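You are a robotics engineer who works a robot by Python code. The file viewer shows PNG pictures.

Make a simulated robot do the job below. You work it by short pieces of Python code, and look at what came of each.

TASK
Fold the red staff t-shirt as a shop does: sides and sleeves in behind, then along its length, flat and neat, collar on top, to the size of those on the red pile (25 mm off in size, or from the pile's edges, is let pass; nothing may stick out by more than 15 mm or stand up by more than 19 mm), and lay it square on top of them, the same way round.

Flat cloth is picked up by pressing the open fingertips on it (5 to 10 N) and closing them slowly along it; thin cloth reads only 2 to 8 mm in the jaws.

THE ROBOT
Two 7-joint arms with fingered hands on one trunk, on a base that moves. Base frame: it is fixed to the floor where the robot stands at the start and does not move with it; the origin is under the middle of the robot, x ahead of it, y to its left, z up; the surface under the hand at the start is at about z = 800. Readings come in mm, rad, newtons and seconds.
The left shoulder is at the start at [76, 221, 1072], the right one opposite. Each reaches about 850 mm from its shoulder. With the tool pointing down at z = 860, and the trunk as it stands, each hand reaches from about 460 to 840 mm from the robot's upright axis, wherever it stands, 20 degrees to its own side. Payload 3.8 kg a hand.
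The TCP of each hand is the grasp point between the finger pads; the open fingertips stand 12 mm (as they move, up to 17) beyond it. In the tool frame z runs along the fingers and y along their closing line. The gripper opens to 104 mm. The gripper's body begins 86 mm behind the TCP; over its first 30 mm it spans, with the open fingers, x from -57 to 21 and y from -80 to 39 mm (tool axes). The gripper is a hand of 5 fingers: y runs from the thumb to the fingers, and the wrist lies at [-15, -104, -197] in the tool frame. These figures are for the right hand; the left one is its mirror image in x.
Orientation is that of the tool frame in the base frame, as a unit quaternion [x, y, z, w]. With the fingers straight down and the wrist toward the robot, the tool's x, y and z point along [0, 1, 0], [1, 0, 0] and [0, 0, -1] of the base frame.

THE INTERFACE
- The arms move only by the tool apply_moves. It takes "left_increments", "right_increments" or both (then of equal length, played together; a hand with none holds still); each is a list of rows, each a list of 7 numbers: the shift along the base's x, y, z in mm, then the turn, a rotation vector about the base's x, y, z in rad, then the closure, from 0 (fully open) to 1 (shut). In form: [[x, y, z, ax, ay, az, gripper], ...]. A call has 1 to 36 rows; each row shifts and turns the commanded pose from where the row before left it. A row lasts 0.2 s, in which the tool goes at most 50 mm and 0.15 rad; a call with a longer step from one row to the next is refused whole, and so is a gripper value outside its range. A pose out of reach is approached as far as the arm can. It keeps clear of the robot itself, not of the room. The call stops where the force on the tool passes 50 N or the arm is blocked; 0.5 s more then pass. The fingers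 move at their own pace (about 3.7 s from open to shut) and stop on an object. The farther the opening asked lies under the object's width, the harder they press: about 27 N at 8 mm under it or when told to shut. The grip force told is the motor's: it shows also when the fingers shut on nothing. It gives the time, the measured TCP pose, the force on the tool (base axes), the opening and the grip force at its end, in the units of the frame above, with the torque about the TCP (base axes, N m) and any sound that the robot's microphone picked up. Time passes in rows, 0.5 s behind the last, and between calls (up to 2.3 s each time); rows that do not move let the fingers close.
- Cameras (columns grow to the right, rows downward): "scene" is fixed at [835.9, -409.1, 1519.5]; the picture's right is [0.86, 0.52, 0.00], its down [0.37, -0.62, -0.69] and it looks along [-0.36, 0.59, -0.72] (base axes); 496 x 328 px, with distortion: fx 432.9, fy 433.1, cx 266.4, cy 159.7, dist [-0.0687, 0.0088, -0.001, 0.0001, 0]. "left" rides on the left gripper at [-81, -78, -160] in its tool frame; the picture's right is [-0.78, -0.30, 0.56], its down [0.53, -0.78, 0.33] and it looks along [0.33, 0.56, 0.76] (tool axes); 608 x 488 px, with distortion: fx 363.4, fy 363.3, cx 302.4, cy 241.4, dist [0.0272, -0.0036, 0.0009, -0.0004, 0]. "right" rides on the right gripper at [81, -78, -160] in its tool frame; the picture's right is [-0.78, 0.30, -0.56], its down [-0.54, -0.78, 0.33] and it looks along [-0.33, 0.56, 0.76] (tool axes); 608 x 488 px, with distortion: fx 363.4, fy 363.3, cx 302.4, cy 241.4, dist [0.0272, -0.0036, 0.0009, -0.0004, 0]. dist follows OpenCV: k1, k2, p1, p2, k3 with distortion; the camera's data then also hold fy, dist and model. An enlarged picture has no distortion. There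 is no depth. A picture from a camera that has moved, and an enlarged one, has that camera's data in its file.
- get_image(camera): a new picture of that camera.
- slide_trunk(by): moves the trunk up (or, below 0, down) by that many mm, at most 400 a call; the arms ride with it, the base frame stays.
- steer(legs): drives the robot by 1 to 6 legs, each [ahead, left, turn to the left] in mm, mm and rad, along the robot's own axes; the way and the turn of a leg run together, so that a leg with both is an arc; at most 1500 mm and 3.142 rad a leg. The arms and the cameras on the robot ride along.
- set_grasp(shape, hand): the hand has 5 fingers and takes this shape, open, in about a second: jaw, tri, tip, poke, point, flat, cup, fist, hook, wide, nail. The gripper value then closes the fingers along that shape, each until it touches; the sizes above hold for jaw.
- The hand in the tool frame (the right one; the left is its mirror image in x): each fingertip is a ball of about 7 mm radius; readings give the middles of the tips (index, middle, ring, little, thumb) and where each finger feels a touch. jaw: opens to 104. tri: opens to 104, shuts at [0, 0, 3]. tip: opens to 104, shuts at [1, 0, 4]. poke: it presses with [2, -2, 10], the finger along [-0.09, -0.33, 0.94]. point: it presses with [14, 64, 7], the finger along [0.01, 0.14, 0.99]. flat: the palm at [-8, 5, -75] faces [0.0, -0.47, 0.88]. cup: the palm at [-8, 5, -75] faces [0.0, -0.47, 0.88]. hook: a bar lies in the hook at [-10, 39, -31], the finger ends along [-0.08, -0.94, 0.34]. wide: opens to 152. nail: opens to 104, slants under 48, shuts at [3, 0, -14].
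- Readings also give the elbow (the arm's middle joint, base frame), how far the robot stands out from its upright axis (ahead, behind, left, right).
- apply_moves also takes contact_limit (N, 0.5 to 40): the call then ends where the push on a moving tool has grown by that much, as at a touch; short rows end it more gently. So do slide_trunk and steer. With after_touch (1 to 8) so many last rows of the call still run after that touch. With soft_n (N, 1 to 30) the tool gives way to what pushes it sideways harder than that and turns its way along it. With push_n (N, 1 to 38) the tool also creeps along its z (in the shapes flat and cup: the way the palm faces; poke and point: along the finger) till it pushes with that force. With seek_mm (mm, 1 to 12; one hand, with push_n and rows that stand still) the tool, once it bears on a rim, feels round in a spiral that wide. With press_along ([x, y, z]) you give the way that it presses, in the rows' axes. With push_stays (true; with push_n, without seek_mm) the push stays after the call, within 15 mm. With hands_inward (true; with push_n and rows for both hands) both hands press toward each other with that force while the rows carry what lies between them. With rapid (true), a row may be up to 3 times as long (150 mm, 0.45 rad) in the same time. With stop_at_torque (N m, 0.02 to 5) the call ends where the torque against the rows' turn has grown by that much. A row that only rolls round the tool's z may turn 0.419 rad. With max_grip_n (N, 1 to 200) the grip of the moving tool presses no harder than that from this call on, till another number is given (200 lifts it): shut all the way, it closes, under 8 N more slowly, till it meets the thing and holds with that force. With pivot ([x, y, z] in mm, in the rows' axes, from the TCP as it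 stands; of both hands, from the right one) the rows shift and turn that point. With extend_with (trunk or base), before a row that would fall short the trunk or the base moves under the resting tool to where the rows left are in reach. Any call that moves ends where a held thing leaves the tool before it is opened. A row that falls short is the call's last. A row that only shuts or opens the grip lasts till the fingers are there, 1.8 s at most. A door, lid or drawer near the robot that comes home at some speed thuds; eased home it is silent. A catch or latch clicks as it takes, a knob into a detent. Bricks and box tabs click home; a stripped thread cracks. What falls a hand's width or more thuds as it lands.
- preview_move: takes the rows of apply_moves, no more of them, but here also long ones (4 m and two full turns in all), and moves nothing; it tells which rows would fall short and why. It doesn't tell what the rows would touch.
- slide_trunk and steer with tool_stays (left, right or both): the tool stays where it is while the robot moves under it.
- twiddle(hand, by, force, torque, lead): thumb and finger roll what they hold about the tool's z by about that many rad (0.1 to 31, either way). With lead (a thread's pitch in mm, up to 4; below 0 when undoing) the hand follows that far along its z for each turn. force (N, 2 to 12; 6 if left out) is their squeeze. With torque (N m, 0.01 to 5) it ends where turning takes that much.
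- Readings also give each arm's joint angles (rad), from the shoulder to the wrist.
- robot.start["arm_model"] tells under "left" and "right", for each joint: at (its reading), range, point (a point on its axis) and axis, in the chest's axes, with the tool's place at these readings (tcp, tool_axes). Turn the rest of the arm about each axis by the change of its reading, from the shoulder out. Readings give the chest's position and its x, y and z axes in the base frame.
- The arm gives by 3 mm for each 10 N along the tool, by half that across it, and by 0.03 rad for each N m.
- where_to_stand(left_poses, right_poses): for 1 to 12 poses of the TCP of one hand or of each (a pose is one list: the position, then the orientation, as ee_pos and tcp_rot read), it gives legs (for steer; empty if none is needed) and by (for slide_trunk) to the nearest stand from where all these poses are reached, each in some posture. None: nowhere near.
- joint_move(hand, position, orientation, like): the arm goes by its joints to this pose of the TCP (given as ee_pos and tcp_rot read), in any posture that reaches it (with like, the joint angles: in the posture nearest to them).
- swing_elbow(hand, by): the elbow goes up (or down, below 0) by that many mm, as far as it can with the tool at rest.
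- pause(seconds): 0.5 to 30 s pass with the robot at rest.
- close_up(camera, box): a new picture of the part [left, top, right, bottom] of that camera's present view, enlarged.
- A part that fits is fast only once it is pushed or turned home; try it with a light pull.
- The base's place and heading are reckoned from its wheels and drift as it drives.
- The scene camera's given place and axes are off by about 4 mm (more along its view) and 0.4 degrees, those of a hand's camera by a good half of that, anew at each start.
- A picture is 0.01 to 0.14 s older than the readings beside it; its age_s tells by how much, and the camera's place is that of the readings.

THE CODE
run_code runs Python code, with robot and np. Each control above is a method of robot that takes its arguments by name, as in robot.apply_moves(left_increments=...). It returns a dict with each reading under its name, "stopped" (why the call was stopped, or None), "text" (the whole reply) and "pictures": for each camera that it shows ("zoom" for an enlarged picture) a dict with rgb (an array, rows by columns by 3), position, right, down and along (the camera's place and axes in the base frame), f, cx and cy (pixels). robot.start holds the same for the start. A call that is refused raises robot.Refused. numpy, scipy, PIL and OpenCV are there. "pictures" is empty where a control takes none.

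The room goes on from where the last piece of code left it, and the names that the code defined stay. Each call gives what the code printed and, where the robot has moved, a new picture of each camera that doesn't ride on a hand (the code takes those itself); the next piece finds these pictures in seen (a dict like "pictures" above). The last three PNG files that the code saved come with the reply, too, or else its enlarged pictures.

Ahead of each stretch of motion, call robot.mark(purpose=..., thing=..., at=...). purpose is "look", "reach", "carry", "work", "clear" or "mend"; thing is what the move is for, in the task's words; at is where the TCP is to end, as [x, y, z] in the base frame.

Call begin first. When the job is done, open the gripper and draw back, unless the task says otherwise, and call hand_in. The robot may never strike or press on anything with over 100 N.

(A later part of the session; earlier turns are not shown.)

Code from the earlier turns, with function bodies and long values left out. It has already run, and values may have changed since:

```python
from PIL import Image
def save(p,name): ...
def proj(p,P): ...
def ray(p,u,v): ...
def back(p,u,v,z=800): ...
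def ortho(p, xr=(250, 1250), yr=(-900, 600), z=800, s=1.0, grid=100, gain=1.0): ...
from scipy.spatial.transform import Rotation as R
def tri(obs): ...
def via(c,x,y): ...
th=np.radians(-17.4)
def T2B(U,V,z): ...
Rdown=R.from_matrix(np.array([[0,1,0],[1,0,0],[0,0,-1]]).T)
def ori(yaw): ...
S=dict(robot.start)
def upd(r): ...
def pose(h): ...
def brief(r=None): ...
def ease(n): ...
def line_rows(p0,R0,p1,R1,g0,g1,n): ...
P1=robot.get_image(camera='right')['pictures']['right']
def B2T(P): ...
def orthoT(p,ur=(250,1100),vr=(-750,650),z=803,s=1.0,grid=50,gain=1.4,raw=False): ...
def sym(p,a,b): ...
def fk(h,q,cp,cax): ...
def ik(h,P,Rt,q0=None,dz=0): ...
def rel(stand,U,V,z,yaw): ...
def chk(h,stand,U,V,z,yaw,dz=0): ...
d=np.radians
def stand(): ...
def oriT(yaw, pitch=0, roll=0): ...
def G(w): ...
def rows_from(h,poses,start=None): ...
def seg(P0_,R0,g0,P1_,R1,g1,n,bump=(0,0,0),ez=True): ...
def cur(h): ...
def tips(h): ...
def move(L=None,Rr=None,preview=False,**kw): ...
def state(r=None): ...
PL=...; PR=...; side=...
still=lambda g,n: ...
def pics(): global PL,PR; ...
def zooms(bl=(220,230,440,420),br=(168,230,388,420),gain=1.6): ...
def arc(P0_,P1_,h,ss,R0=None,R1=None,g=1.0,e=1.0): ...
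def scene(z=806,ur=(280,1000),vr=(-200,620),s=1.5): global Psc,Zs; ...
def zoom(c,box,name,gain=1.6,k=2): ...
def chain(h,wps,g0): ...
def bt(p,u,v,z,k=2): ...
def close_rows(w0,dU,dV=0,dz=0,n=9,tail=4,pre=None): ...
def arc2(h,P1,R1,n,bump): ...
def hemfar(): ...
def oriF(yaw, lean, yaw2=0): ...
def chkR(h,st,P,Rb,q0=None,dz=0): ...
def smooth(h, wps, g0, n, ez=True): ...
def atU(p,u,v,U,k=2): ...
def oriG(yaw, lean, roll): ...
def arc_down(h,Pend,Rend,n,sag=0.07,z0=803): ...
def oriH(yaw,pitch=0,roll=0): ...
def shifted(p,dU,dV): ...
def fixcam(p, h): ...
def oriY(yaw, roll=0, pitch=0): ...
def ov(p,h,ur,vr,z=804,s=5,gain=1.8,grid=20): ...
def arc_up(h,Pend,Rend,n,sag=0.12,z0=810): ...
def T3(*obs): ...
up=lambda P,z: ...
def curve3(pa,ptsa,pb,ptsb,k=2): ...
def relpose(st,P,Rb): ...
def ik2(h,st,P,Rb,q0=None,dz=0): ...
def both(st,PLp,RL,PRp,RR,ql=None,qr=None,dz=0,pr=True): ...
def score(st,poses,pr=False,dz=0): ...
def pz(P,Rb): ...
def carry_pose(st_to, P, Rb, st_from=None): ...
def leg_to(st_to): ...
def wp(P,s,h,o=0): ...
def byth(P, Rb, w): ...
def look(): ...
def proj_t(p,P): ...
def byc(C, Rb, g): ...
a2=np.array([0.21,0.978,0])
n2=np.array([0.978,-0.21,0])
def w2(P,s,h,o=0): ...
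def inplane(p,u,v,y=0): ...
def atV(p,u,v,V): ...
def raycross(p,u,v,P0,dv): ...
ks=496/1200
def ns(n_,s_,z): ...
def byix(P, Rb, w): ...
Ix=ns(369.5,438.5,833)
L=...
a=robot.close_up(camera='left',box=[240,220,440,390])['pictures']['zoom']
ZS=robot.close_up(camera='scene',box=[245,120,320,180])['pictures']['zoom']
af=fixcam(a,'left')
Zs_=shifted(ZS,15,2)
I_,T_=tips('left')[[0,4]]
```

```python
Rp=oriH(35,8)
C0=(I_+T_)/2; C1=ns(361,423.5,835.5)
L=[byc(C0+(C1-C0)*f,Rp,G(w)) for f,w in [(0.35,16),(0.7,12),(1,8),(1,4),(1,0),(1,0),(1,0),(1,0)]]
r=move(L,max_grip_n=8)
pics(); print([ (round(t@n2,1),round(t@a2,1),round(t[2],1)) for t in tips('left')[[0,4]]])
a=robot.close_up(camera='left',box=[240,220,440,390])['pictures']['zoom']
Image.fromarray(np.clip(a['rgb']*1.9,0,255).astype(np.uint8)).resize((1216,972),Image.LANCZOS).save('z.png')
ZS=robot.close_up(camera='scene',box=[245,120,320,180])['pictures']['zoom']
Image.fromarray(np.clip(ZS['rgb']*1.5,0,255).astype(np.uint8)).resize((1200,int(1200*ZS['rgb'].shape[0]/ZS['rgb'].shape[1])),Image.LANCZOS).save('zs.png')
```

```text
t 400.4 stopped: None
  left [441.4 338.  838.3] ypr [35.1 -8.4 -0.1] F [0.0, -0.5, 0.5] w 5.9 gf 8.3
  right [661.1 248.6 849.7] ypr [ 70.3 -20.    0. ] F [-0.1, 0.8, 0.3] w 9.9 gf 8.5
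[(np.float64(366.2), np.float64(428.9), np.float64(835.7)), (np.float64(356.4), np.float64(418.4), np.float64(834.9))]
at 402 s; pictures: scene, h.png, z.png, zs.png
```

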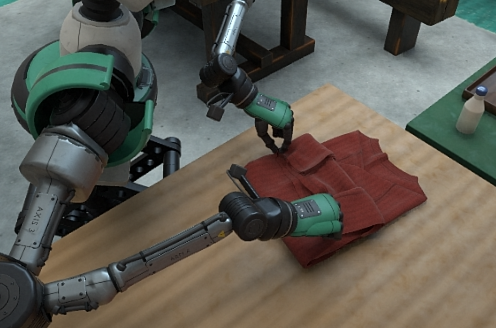

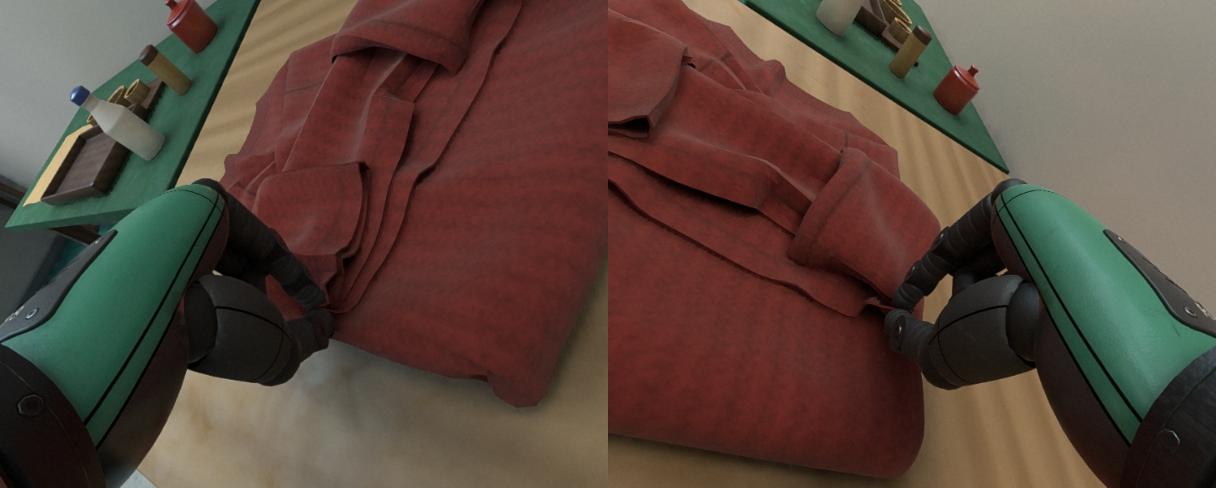

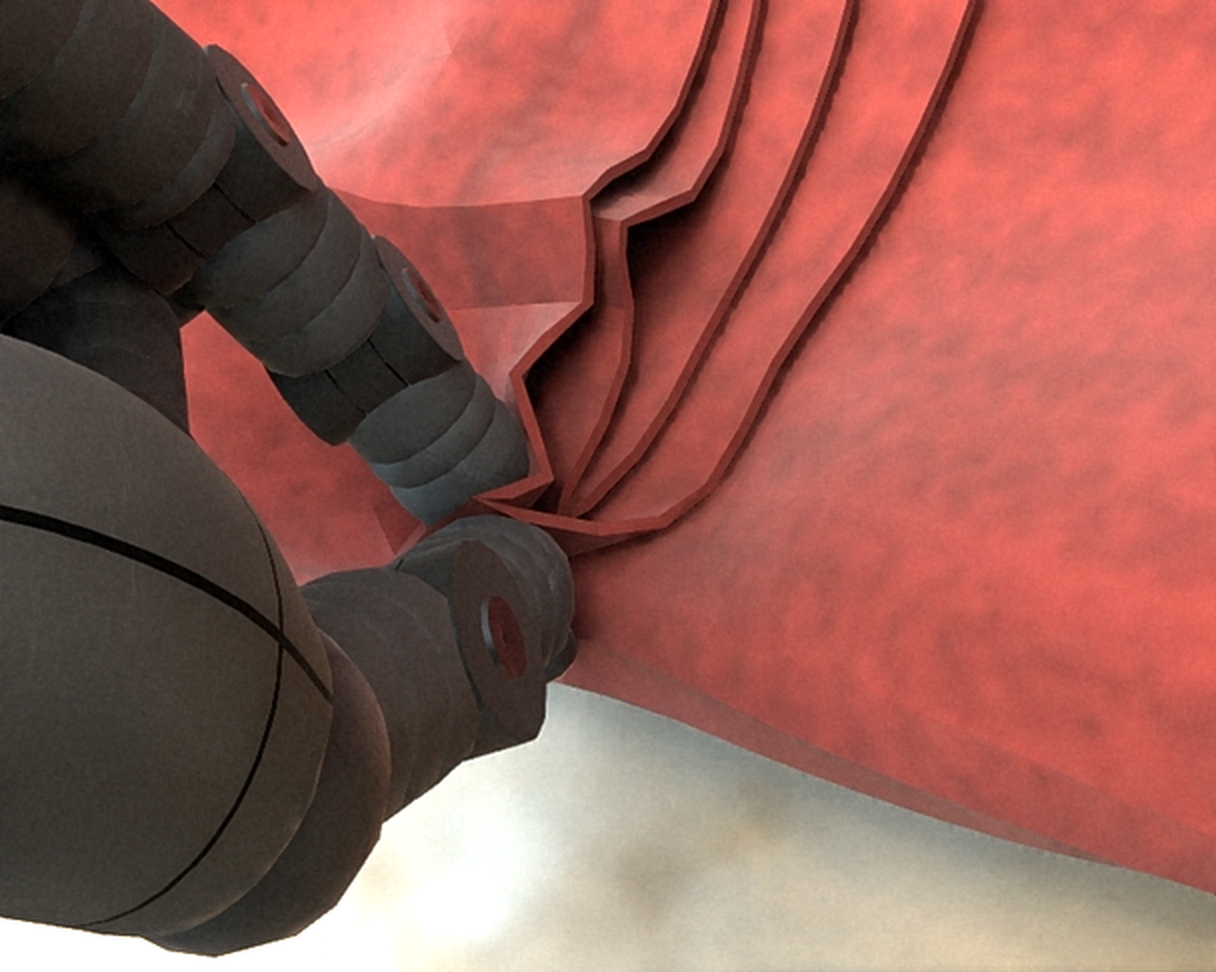

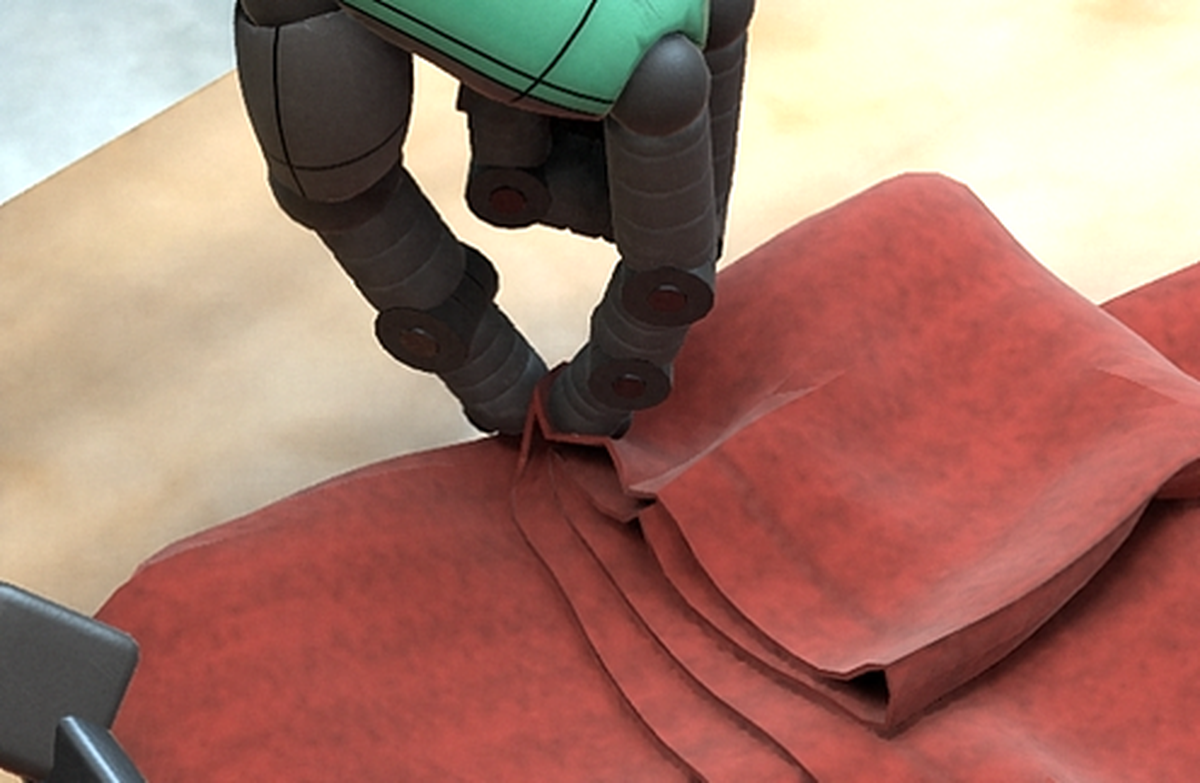

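```python
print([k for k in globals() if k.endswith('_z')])
def ypr(Rr): return np.round((R.from_euler('z',-th)*Rr*Rdown.inv()).as_euler('ZYX',degrees=True),1)
for k in [k for k in globals() if k.endswith('_z')]:
    v=globals()[k]; print(k, ypr(v) if isinstance(v,R) else v)
CL=tips('left')[[0,4]].mean(0); CR=tips('right')[[0,4]].mean(0); print(CL@n2,CL@a2,CL[2],CR@n2,CR@a2,CR[2])
wl=[byc(ns(362,450,866),oriH(45,8),1.),byc(ns(364,510,884),oriH(55,0),1.),byc(ns(367,580,876),oriH(65,-12),1.),byc(ns(369,620,848),oriH(70,-19),1.),byc(ns(370,630,833),oriH(70,-20),1.)]
wr=[byc(ns(600,420,876),oriH(74,15),1.),byc(ns(608,495,888),oriH(82,3),1.),byc(ns(614,576,878),oriH(88,-10),1.),byc(ns(617,620,848),oriH(90,-18),1.),byc(ns(618,631,833),oriH(90,-20),1.)]
def sync(wl,wr,n,gl=1.,gr=1.,ez=True,start=None):
    from scipy.interpolate import PchipInterpolator
    from scipy.spatial.transform import RotationSpline
    st=start or (cur('left'),cur('right')); Ps=[np.array([s[0]]+[w[0] for w in W]) for s,W in zip(st,(wl,wr))]; Rs=[R.concatenate([s[1]]+[w[1] for w in W]) for s,W in zip(st,(wl,wr))]
    gs=[[g]+[w[2] for w in W] for g,W in zip((gl,gr),(wl,wr))]
    dl=np.max([np.linalg.norm(np.diff(P,axis=0),axis=1) for P in Ps]+[[(Q[i+1]*Q[i].inv()).magnitude()*300 for i in range(len(wl))] for Q in Rs],axis=0)
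    t=np.r_[0,np.cumsum(dl)]/dl.sum(); s=(ease(n) if ez else np.arange(n+1)/n)[1:]; out=[]
    for P,Q,g in zip(Ps,Rs,gs):
        Pn=PchipInterpolator(t,P)(s); Qn=RotationSpline(t,Q)(s); gn=np.interp(s,t,g); out.append([(Pn[i],Qn[i],float(gn[i])) for i in range(n)])
    return out
L,Rr_=sync(wl,wr,22)
print([round(np.linalg.norm(x[0]-y[0])) for x,y in zip(L,Rr_)])
print(move(L,Rr_,preview=True))
print(score(stand(),[(L[i][0],L[i][1],Rr_[i][0],Rr_[i][1]) for i in (5,10,15,21)],pr=True))
```

```text
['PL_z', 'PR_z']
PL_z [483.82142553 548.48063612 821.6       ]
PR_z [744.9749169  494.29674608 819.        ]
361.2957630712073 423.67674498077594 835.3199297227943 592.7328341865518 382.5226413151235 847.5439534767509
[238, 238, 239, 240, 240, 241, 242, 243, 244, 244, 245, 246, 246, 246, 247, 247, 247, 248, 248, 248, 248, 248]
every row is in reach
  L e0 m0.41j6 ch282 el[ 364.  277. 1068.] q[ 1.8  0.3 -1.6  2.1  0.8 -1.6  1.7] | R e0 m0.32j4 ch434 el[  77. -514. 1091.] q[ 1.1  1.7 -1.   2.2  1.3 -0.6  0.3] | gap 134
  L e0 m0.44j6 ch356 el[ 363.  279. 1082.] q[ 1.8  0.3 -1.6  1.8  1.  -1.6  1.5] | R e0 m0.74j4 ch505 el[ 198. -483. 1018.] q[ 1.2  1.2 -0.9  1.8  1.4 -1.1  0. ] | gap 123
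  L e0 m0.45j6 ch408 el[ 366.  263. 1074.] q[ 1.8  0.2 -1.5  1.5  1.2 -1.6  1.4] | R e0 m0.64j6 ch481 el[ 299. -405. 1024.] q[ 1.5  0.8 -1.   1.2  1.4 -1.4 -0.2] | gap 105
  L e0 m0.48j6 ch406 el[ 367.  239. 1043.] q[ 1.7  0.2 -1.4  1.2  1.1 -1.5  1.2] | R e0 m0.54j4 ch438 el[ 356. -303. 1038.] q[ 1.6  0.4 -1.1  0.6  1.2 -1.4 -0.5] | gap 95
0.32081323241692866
at 405 s; pictures: scene
```

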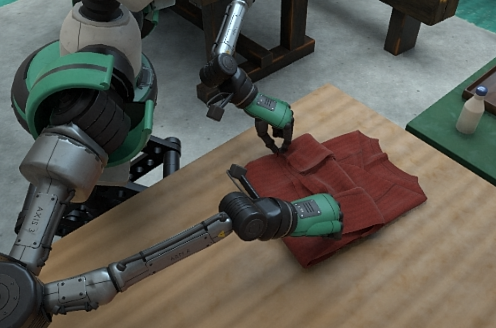

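```python
robot.mark(purpose='work',thing='hem of the red staff t-shirt',at=[float(v) for v in T2B(*ns(494,630,833))])
r=move(L[:14],Rr_[:14])
pics(); Image.open('h.png').point(lambda v:min(255,int(v*1.7))).save('h.png')
ZS=robot.close_up(camera='scene',box=[255,100,455,250])['pictures']['zoom']
Image.fromarray(np.clip(ZS['rgb']*1.5,0,255).astype(np.uint8)).resize((1200,int(1200*ZS['rgb'].shape[0]/ZS['rgb'].shape[1])),Image.LANCZOS).save('zs.png')
```

```text
t 408.1 stopped: None
  left [476.5 474.1 882.3] ypr [62.   8.8  0. ] F [-0.2, -0.2, 0.4] w 6.1 gf 7.7
  right [716.2 415.5 884.6] ypr [86.6  6.5  0.3] F [0.4, 0.5, 0.3] w 9.7 gf 7.8
at 409 s; pictures: scene, h.png, zs.png
```

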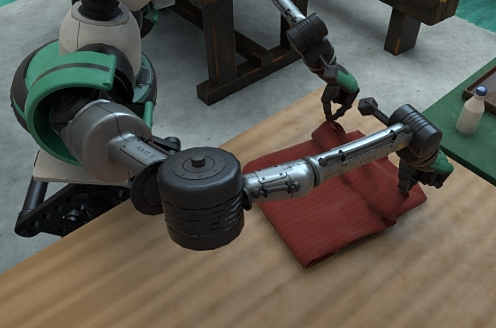

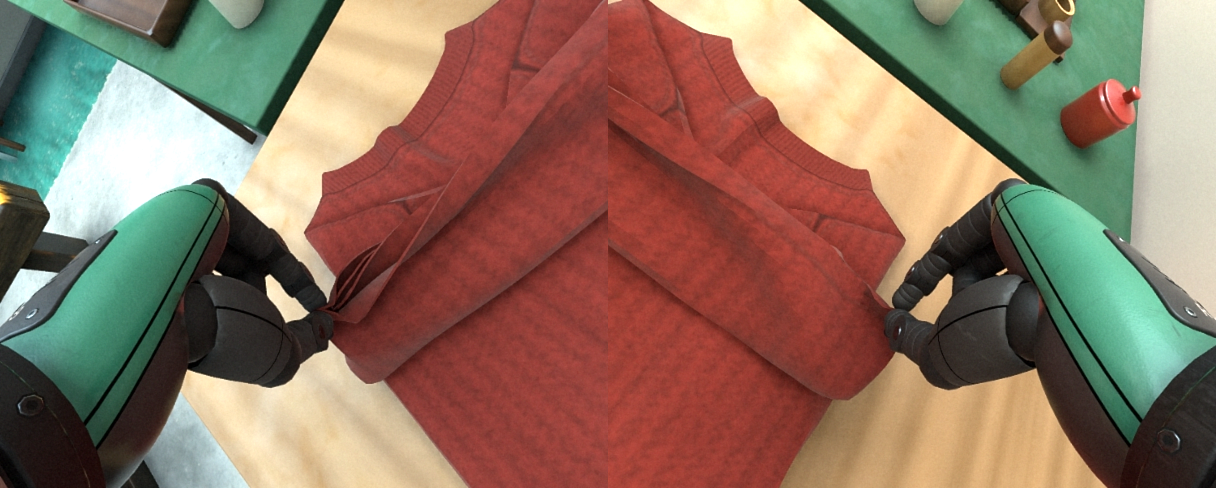

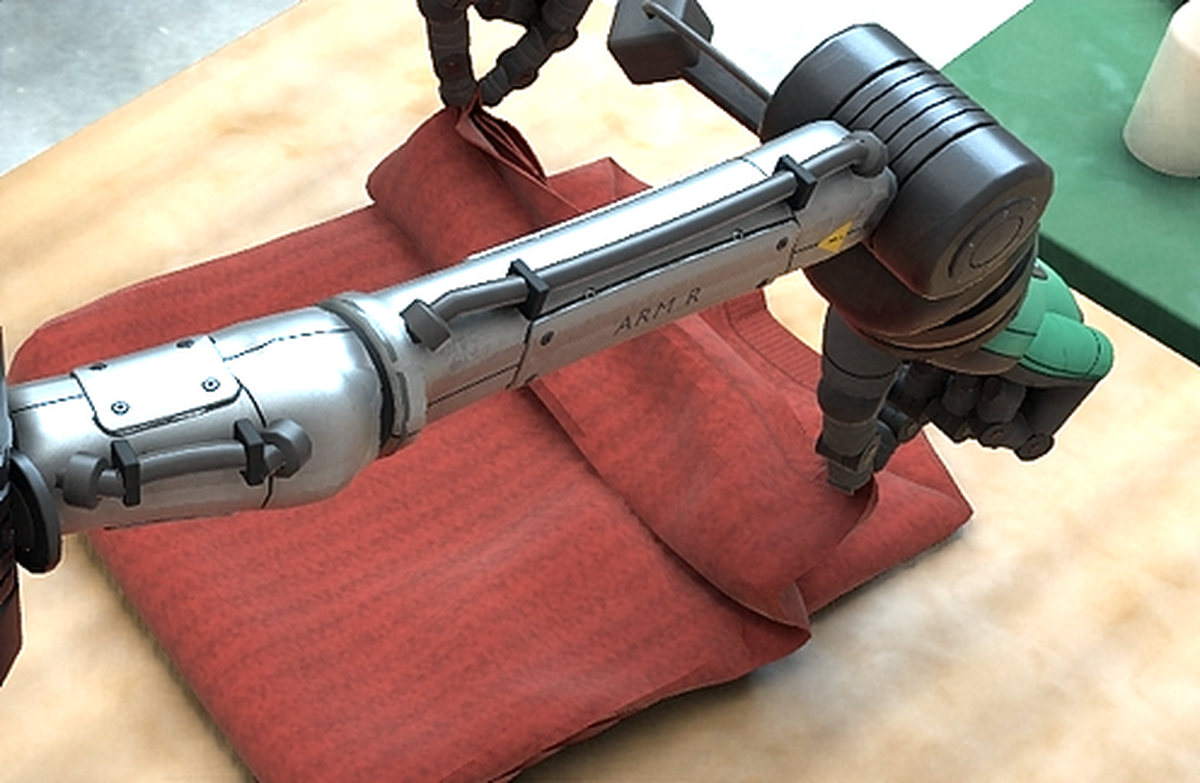

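```python
r=move(L[14:],Rr_[14:])
pics(); Image.open('h.png').point(lambda v:min(255,int(v*1.7))).save('h.png')
ZS=robot.close_up(camera='scene',box=[235,100,455,270])['pictures']['zoom']
Image.fromarray(np.clip(ZS['rgb']*1.5,0,255).astype(np.uint8)).resize((1200,int(1200*ZS['rgb'].shape[0]/ZS['rgb'].shape[1])),Image.LANCZOS).save('zs.png')
side(np.array(ov(PL,'left',(400,800),(380,620),z=815,s=2.5)),np.array(ov(PR,'right',(400,800),(380,620),z=815,s=2.5))).save('o.png')
```

```text
t 410.9 stopped: None
  left [494.4 538.4 836.1] ypr [70.1 20.2  0.2] F [0.0, -0.5, 0.1] w 6.1 gf 7.8
  right [736.5 488.7 835.8] ypr [90.  20.5 -0.3] F [0.1, 0.4, 0.3] w 8.8 gf 8.6
at 411 s; pictures: scene, h.png, zs.png, o.png
```

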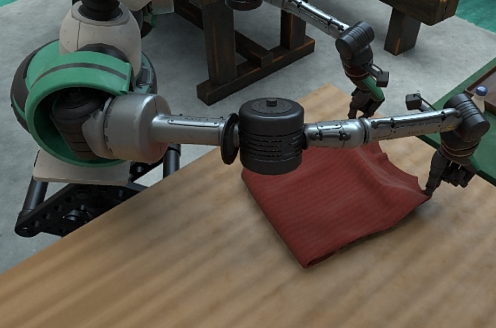

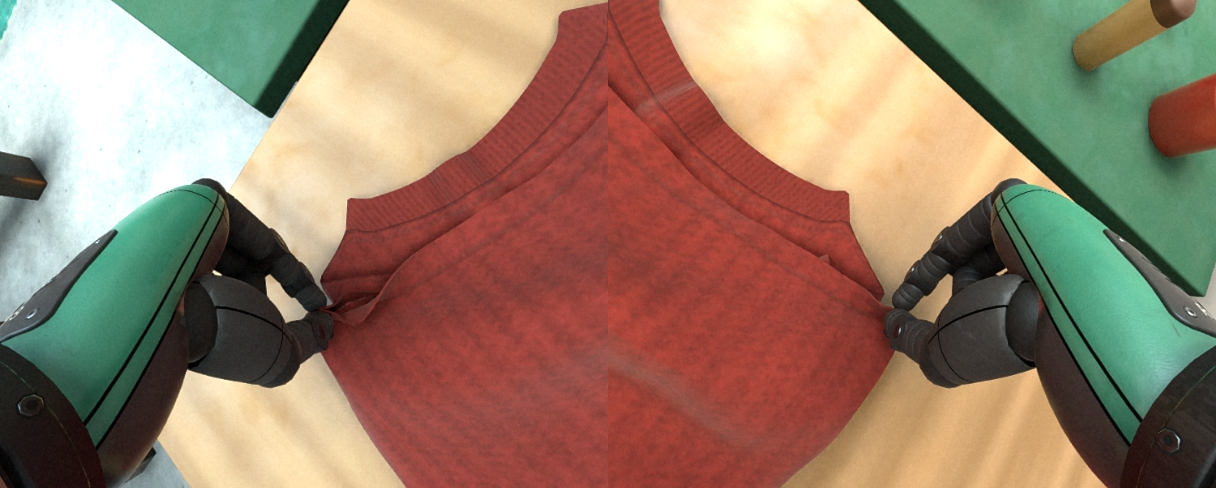

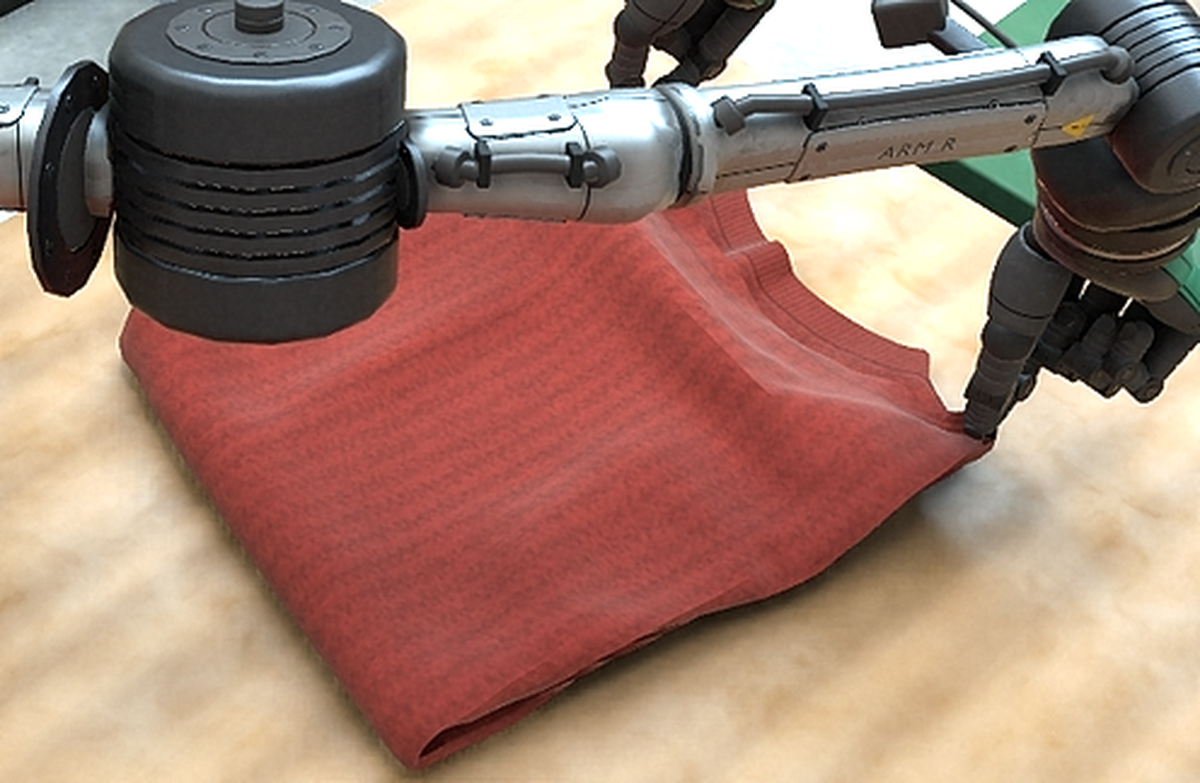

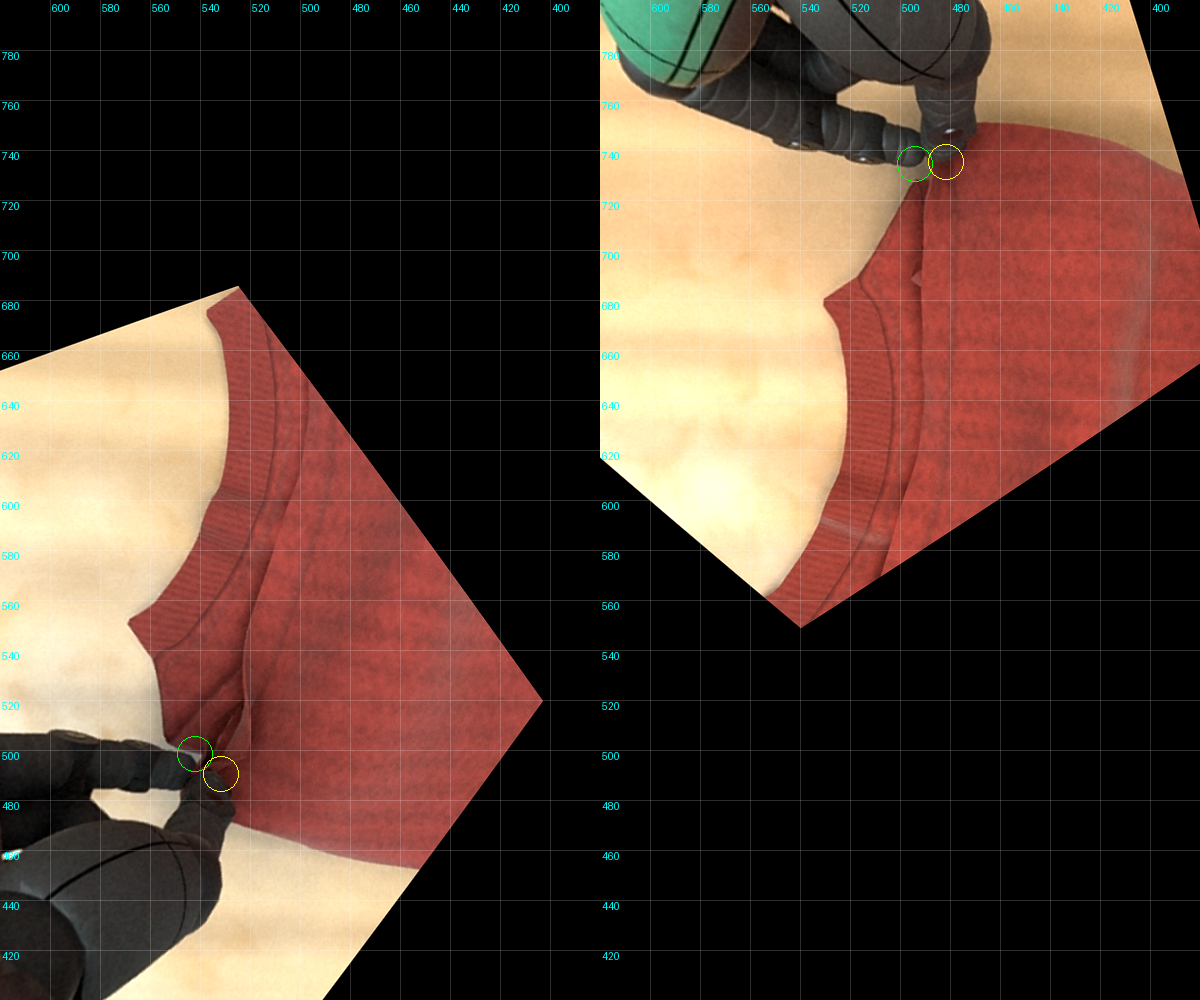

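```python
L,Rr_=sync([byc(ns(370,648,832),oriH(70,-20),1.)],[byc(ns(619,648,832),oriH(90,-20),1.)],4)
print(move(L,Rr_,preview=True)); r=move(L,Rr_)
pics(); Image.open('h.png').point(lambda v:min(255,int(v*1.7))).save('h.png')
ZS=robot.close_up(camera='scene',box=[235,100,455,270])['pictures']['zoom']
Image.fromarray(np.clip(ZS['rgb']*1.5,0,255).astype(np.uint8)).resize((1200,int(1200*ZS['rgb'].shape[0]/ZS['rgb'].shape[1])),Image.LANCZOS).save('zs.png')
side(np.array(ov(PL,'left',(400,800),(380,620),z=815,s=2.5)),np.array(ov(PR,'right',(400,800),(380,620),z=815,s=2.5))).save('o.png')
```

```text
every row is in reach
t 412.3 stopped: None
  left [498.3 557.1 834.5] ypr [69.9 19.9 -0.4] F [-0.3, -0.9, 0.4] w 6.1 gf 7.6
  right [741.3 503.9 835.5] ypr [89.9 19.6  0. ] F [0.6, -0.4, 0.6] w 8.8 gf 7.9
at 412 s; pictures: scene, h.png, zs.png, o.png
```

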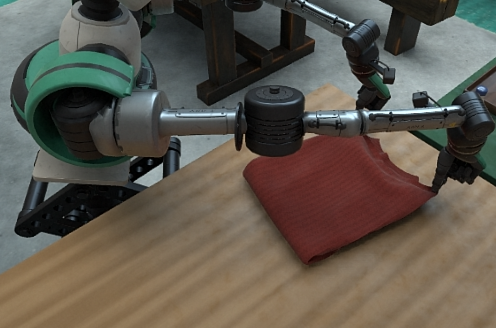

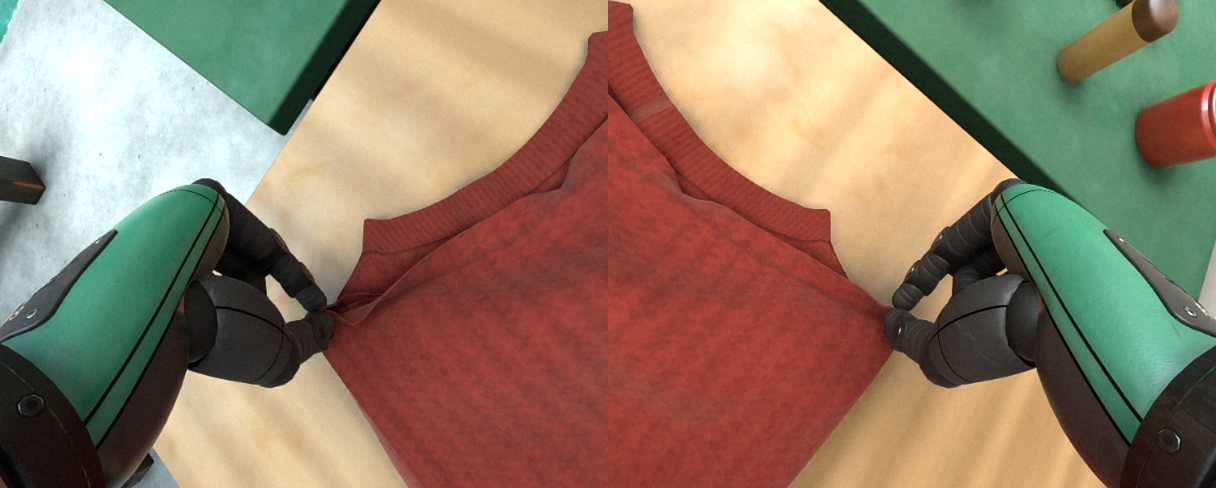

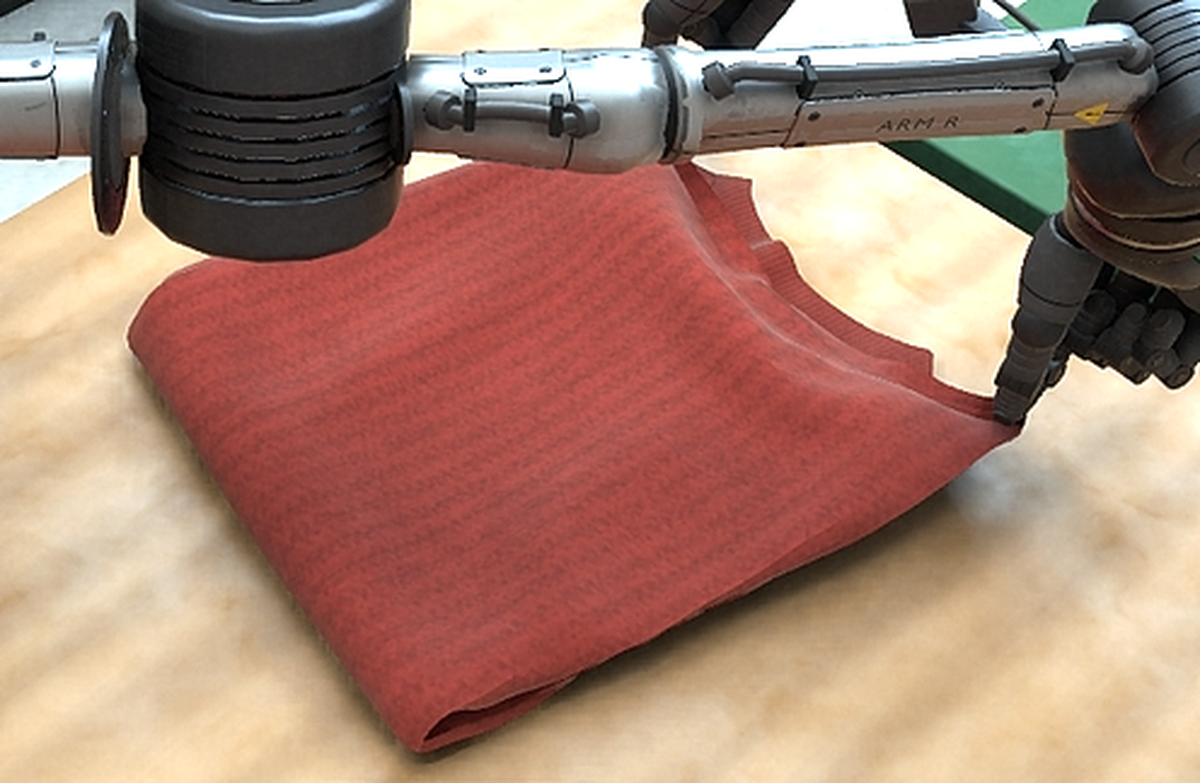

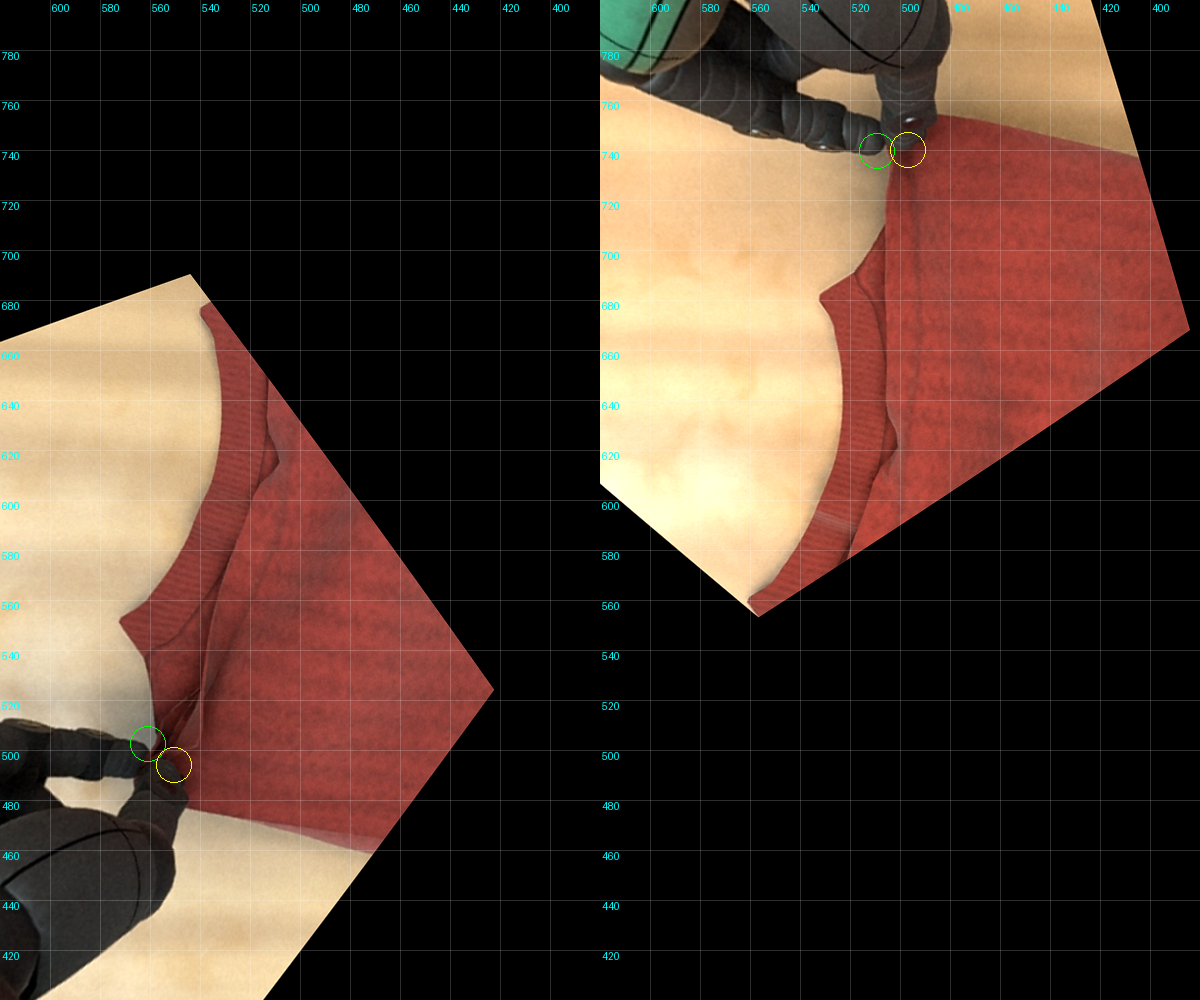

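```python
print(S['chest position'],S['chest axes'],stand())
Image.fromarray(np.clip(P1['rgb']*1.5,0,255).astype(np.uint8)).resize((1216,976),Image.LANCZOS).save('p.png')
orthoT(P1,ur=(620,1000),vr=(-680,-220),z=826,s=2.5,grid=20).save('o.png')
print(B2T(P1['position']))
```

```text
[171.0, 37.2, 1080.2] [[0.7623, 0.6044, -0.2313], [-0.6212, 0.7836, 0.0003], [0.1815, 0.1435, 0.9729]] (np.float64(132.24258201371998), np.float64(52.86501208119172), np.float64(0.9716872898470134))
[ 642.35523162 -240.30590175 1259.8       ]
at 412 s; pictures: p.png, o.png
```

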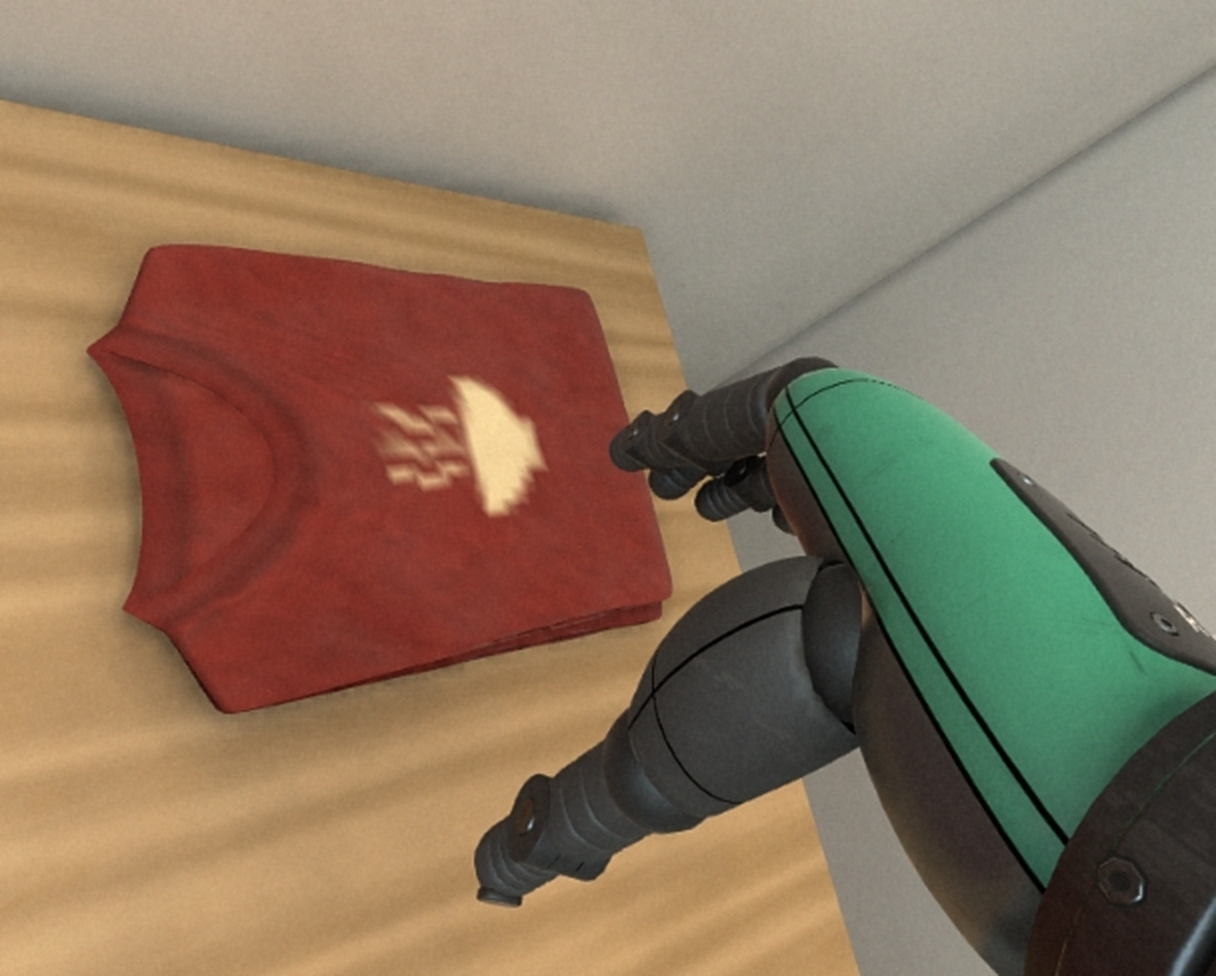

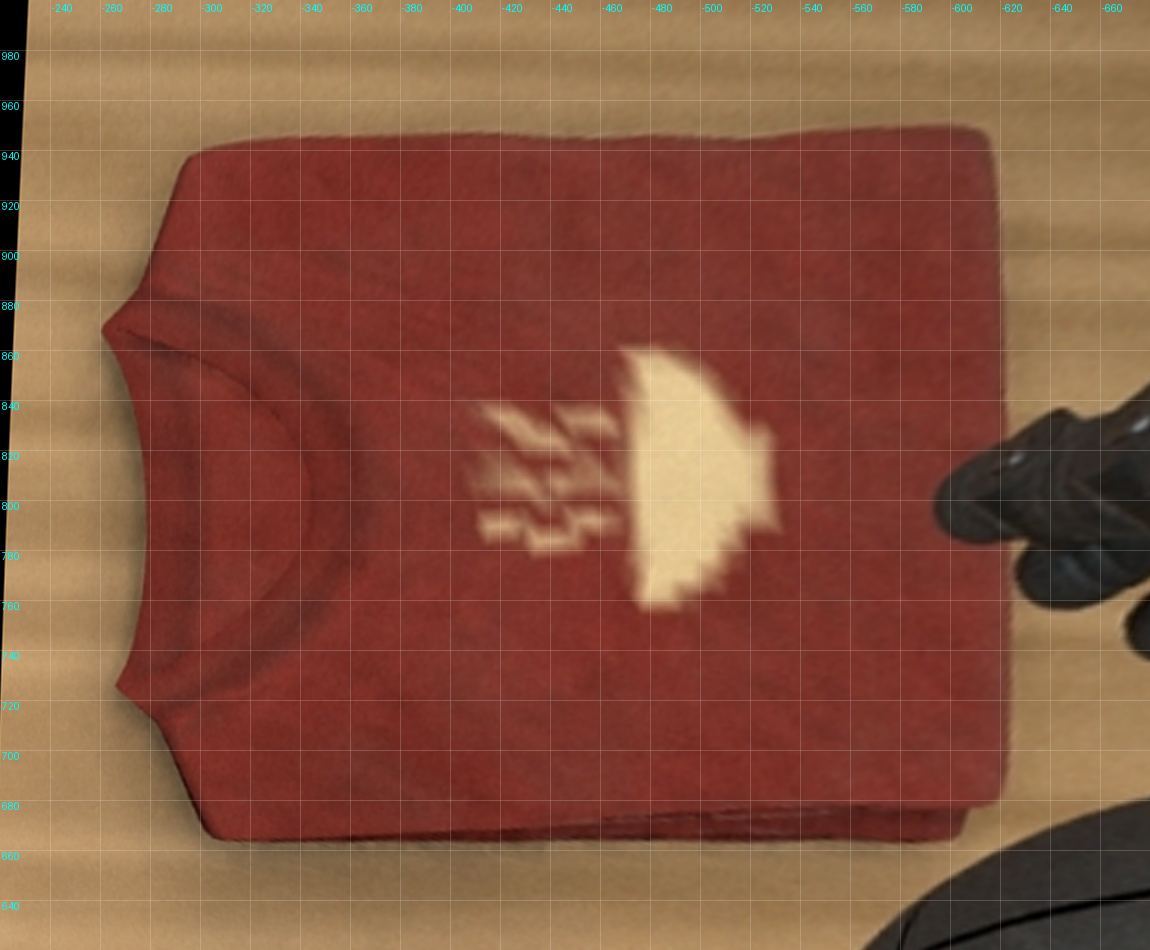

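```python
import time,itertools
def laypose(Vh,z,yl,yr,pl,pr_,rl,rr,span=190,Uc=818):
    return (np.array([Uc+span/2,Vh,z]),oriH(-90+yl,pl,rl),np.array([Uc-span/2,Vh,z]),oriH(-90+yr,pr_,rr))
# which way does roll lean the fingers?
print('tool z for roll +20 at yaw -90:',np.round(B2T(oriH(-90,0,20).apply([0,0,1])),2))
t0=time.time()
for st,dz,(yl,yr),(rl,rr) in [((150,-370,d(-45)),0,(25,25),(20,20)),((150,-370,d(-45)),150,(25,25),(20,20)),((150,-370,d(-45)),150,(25,25),(0,0)),((170,-350,d(-30)),150,(25,25),(20,20)),((150,-370,d(-45)),150,(0,25),(25,0)),((150,-370,d(-45)),150,(-20,25),(25,0))]:
    print(st,dz,yl,yr,rl,rr)
    ps=[laypose(-250,1170,yl,yr,25,25,rl,rr),laypose(-480,1000,yl,yr,12,12,rl,rr),laypose(-605,862,yl,yr,0,0,rl,rr)]
    print(' ->',round(score(st,ps,pr=True,dz=dz),2))
print(time.time()-t0)
```

```text
tool z for roll +20 at yaw -90: [ 0.34  0.   -0.94]
(150, -370, np.float64(-0.7853981633974483)) 0 25 25 20 20
  L e0 m0.79j2 ch511 el[  39.  511. 1100.] q[ 1.6  1.8 -0.7  1.4  1.9 -1.2 -0.7] | R e161 m0.03j2 ch147 el[ 187.  -87. 1308.] q[ 2.9 -0.4 -1.6  1.4  1.5 -1.1  2.2] | gap 188
  L e0 m0.87j4 ch516 el[ 159.  502. 1052.] q[ 1.3  1.4 -0.7  1.6  1.3 -1.  -0.2] | R e38 m0.03j2 ch287 el[ 325.  -87. 1149.] q[ 2.1 -0.4 -1.6  1.3  0.9 -1.5  2.1] | gap 116
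  L e0 m0.90j6 ch485 el[272. 426. 995.] q[ 1.3  0.9 -0.9  1.3  0.9 -1.1 -0.1] | R e0 m0.14j2 ch328 el[ 347. -116. 1030.] q[ 1.6 -0.3 -1.5  1.1  0.7 -1.4  1.9] | gap 89
 -> -8.42
(150, -370, np.float64(-0.7853981633974483)) 150 25 25 20 20
  L e0 m0.56j2 ch502 el[ -21.  498. 1233.] q[ 1.8  2.  -1.3  1.7  2.1 -0.7 -0.9] | R e177 m0.03j2 ch233 el[ 302.  -87. 1354.] q[ 2.3 -0.4 -1.6  1.6  1.  -1.2  2.3] | gap 195
  L e0 m0.84j4 ch515 el[ 141.  506. 1189.] q[ 1.1  1.4 -0.9  1.7  1.1 -0.6 -0. ] | R e38 m0.03j2 ch288 el[ 327.  -87. 1151.] q[ 1.5 -0.4 -1.6  1.3  0.4 -1.5  2.1] | gap 116
  L e0 m1.08j4 ch465 el[ 266.  406. 1097.] q[ 1.1  0.8 -1.   1.1  0.8 -0.8 -0.1] | R e0 m0.07j2 ch285 el[ 308.  -97. 1092.] q[ 1.3 -0.3 -1.5  0.9  0.3 -1.2  1.8] | gap 87
 -> -8.8
(150, -370, np.float64(-0.7853981633974483)) 150 25 25 0 0
  L e0 m0.50j5 ch511 el[  33.  511. 1230.] q[ 1.8  1.8 -1.3  1.3  2.4 -1.1 -1. ] | R e213 m0.03j2 ch219 el[ 279.  -87. 1387.] q[ 2.5 -0.4 -1.6  1.5  1.2 -1.2  2.2] | gap 233
  L e0 m1.10j5 ch513 el[ 160.  498. 1174.] q[ 1.1  1.3 -0.8  1.4  1.8 -0.8 -0.5] | R e81 m0.03j2 ch295 el[ 332.  -87. 1173.] q[ 1.6 -0.4 -1.6  1.3  0.6 -1.6  1.9] | gap 133
  L e0 m0.74j4 ch461 el[ 289.  389. 1109.] q[ 1.2  0.7 -0.9  0.8  1.4 -0.9 -0.5] | R e38 m0.03j2 ch289 el[ 316.  -87. 1118.] q[ 1.4 -0.4 -1.6  0.8  0.5 -1.3  1.7] | gap 106
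 -> -10.6
(170, -350, np.float64(-0.5235987755982988)) 150 25 25 20 20
  L e0 m0.83j4 ch517 el[  97.  514. 1232.] q[ 1.3  1.6 -0.9  1.7  1.9 -0.7 -0.7] | R e107 m0.03j2 ch259 el[ 317.  -87. 1324.] q[ 2.2 -0.4 -1.6  1.5  0.9 -1.6  2.3] | gap 150
  L e0 m1.02j4 ch483 el[ 262.  429. 1132.] q[ 1.3  0.9 -1.   1.5  1.  -0.8 -0.1] | R e0 m0.24j6 ch327 el[ 355. -151. 1164.] q[ 1.6 -0.1 -1.6  1.4  0.5 -1.8  2.2] | gap 86
  L e0 m0.61j2 ch398 el[ 343.  258. 1106.] q[ 1.3  0.2 -1.   0.7  0.8 -0.8 -0.3] | R e0 m0.55j2 ch350 el[ 307. -235. 1042.] q[ 1.1  0.1 -1.2  1.4  0.2 -1.4  1.9] | gap 80
 -> -5.3
(150, -370, np.float64(-0.7853981633974483)) 150 0 25 25 0
  L e0 m0.43j5 ch510 el[  23.  510. 1219.] q[ 1.9  1.9 -1.4  1.3  2.4 -1.1 -1.5] | R e213 m0.03j2 ch219 el[ 279.  -87. 1387.] q[ 2.5 -0.4 -1.6  1.5  1.2 -1.2  2.2] | gap 241
  L e0 m0.99j5 ch515 el[ 140.  505. 1185.] q[ 1.   1.4 -0.9  1.5  1.9 -0.6 -1. ] | R e81 m0.03j2 ch295 el[ 332.  -87. 1173.] q[ 1.6 -0.4 -1.6  1.3  0.6 -1.6  1.9] | gap 132
  L e0 m1.03j4 ch469 el[ 258.  416. 1099.] q[ 1.1  0.8 -0.9  1.1  1.3 -0.7 -0.9] | R e38 m0.03j2 ch289 el[ 316.  -87. 1118.] q[ 1.4 -0.4 -1.6  0.8  0.5 -1.3  1.7] | gap 85
 -> -10.6
(150, -370, np.float64(-0.7853981633974483)) 150 -20 25 25 0
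  L e0 m0.31j5 ch517 el[  99.  514. 1232.] q[ 1.4  1.6 -0.9  0.9  2.6 -1.6 -1.8] | R e213 m0.03j2 ch219 el[ 279.  -87. 1387.] q[ 2.5 -0.4 -1.6  1.5  1.2 -1.2  2.2] | gap 202
  L e0 m0.81j5 ch507 el[ 173.  489. 1151.] q[ 1.   1.2 -0.6  1.2  2.  -1.  -1.6] | R e81 m0.03j2 ch295 el[ 332.  -87. 1173.] q[ 1.6 -0.4 -1.6  1.3  0.6 -1.6  1.9] | gap 180
  L e0 m0.79j4 ch463 el[ 276.  398. 1100.] q[ 1.2  0.7 -0.8  0.8  1.6 -0.9 -1.6] | R e38 m0.03j2 ch289 el[ 316.  -87. 1118.] q[ 1.4 -0.4 -1.6  0.8  0.5 -1.3  1.7] | gap 116
 -> -10.6
2.7825961112976074
at 412 s; pictures: none, as the robot has not moved
```

```python
def u0lim(h): h=abs(h); return min(200,315-(43*np.cos(h)+138*np.sin(h))-38)
t0=time.time(); res=[]
for hd,V0s in [(-15,(-380,-300)),(-30,(-300,-220)),(-45,(-220,-140)),(-55,(-140,-80))]:
    for V0 in V0s:
        for (yl,yr,rl,rr) in [(25,35,25,25),(10,40,25,15)]:
            for dz in (0,120):
                st=(u0lim(d(hd)),V0,d(hd))
                ps=[laypose(-250,1170,yl,yr,10,10,rl,rr),laypose(-480,1000,yl,yr,10,10,rl,rr),laypose(-605,862,yl,yr,5,5,rl,rr)]
                res.append((round(score(st,ps,dz=dz),2),hd,V0,round(st[0]),dz,yl,yr,rl,rr))
for x in sorted(res,reverse=True)[:16]: print(x)
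print(time.time()-t0)
```

```text
(np.float64(-0.24), -15, -300, 200, 0, 25, 35, 25, 25)
(np.float64(-0.24), -15, -300, 200, 0, 10, 40, 25, 15)
(np.float64(-0.67), -30, -220, 171, 0, 10, 40, 25, 15)
(np.float64(-0.7), -30, -220, 171, 0, 25, 35, 25, 25)
(np.float64(-0.98), -15, -380, 200, 120, 25, 35, 25, 25)
(np.float64(-0.99), -15, -300, 200, 120, 25, 35, 25, 25)
(np.float64(-0.99), -15, -300, 200, 120, 10, 40, 25, 15)
(np.float64(-1.21), -45, -140, 149, 0, 25, 35, 25, 25)
(np.float64(-1.27), -15, -380, 200, 0, 25, 35, 25, 25)
(np.float64(-1.43), -15, -380, 200, 120, 10, 40, 25, 15)
(np.float64(-1.47), -30, -220, 171, 120, 10, 40, 25, 15)
(np.float64(-1.5), -30, -220, 171, 120, 25, 35, 25, 25)
(np.float64(-1.52), -30, -300, 171, 120, 25, 35, 25, 25)
(np.float64(-1.68), -45, -140, 149, 0, 10, 40, 25, 15)
(np.float64(-1.73), -30, -300, 171, 0, 25, 35, 25, 25)
(np.float64(-1.85), -15, -380, 200, 0, 10, 40, 25, 15)
16.401835918426514
at 412 s; pictures: none, as the robot has not moved
```

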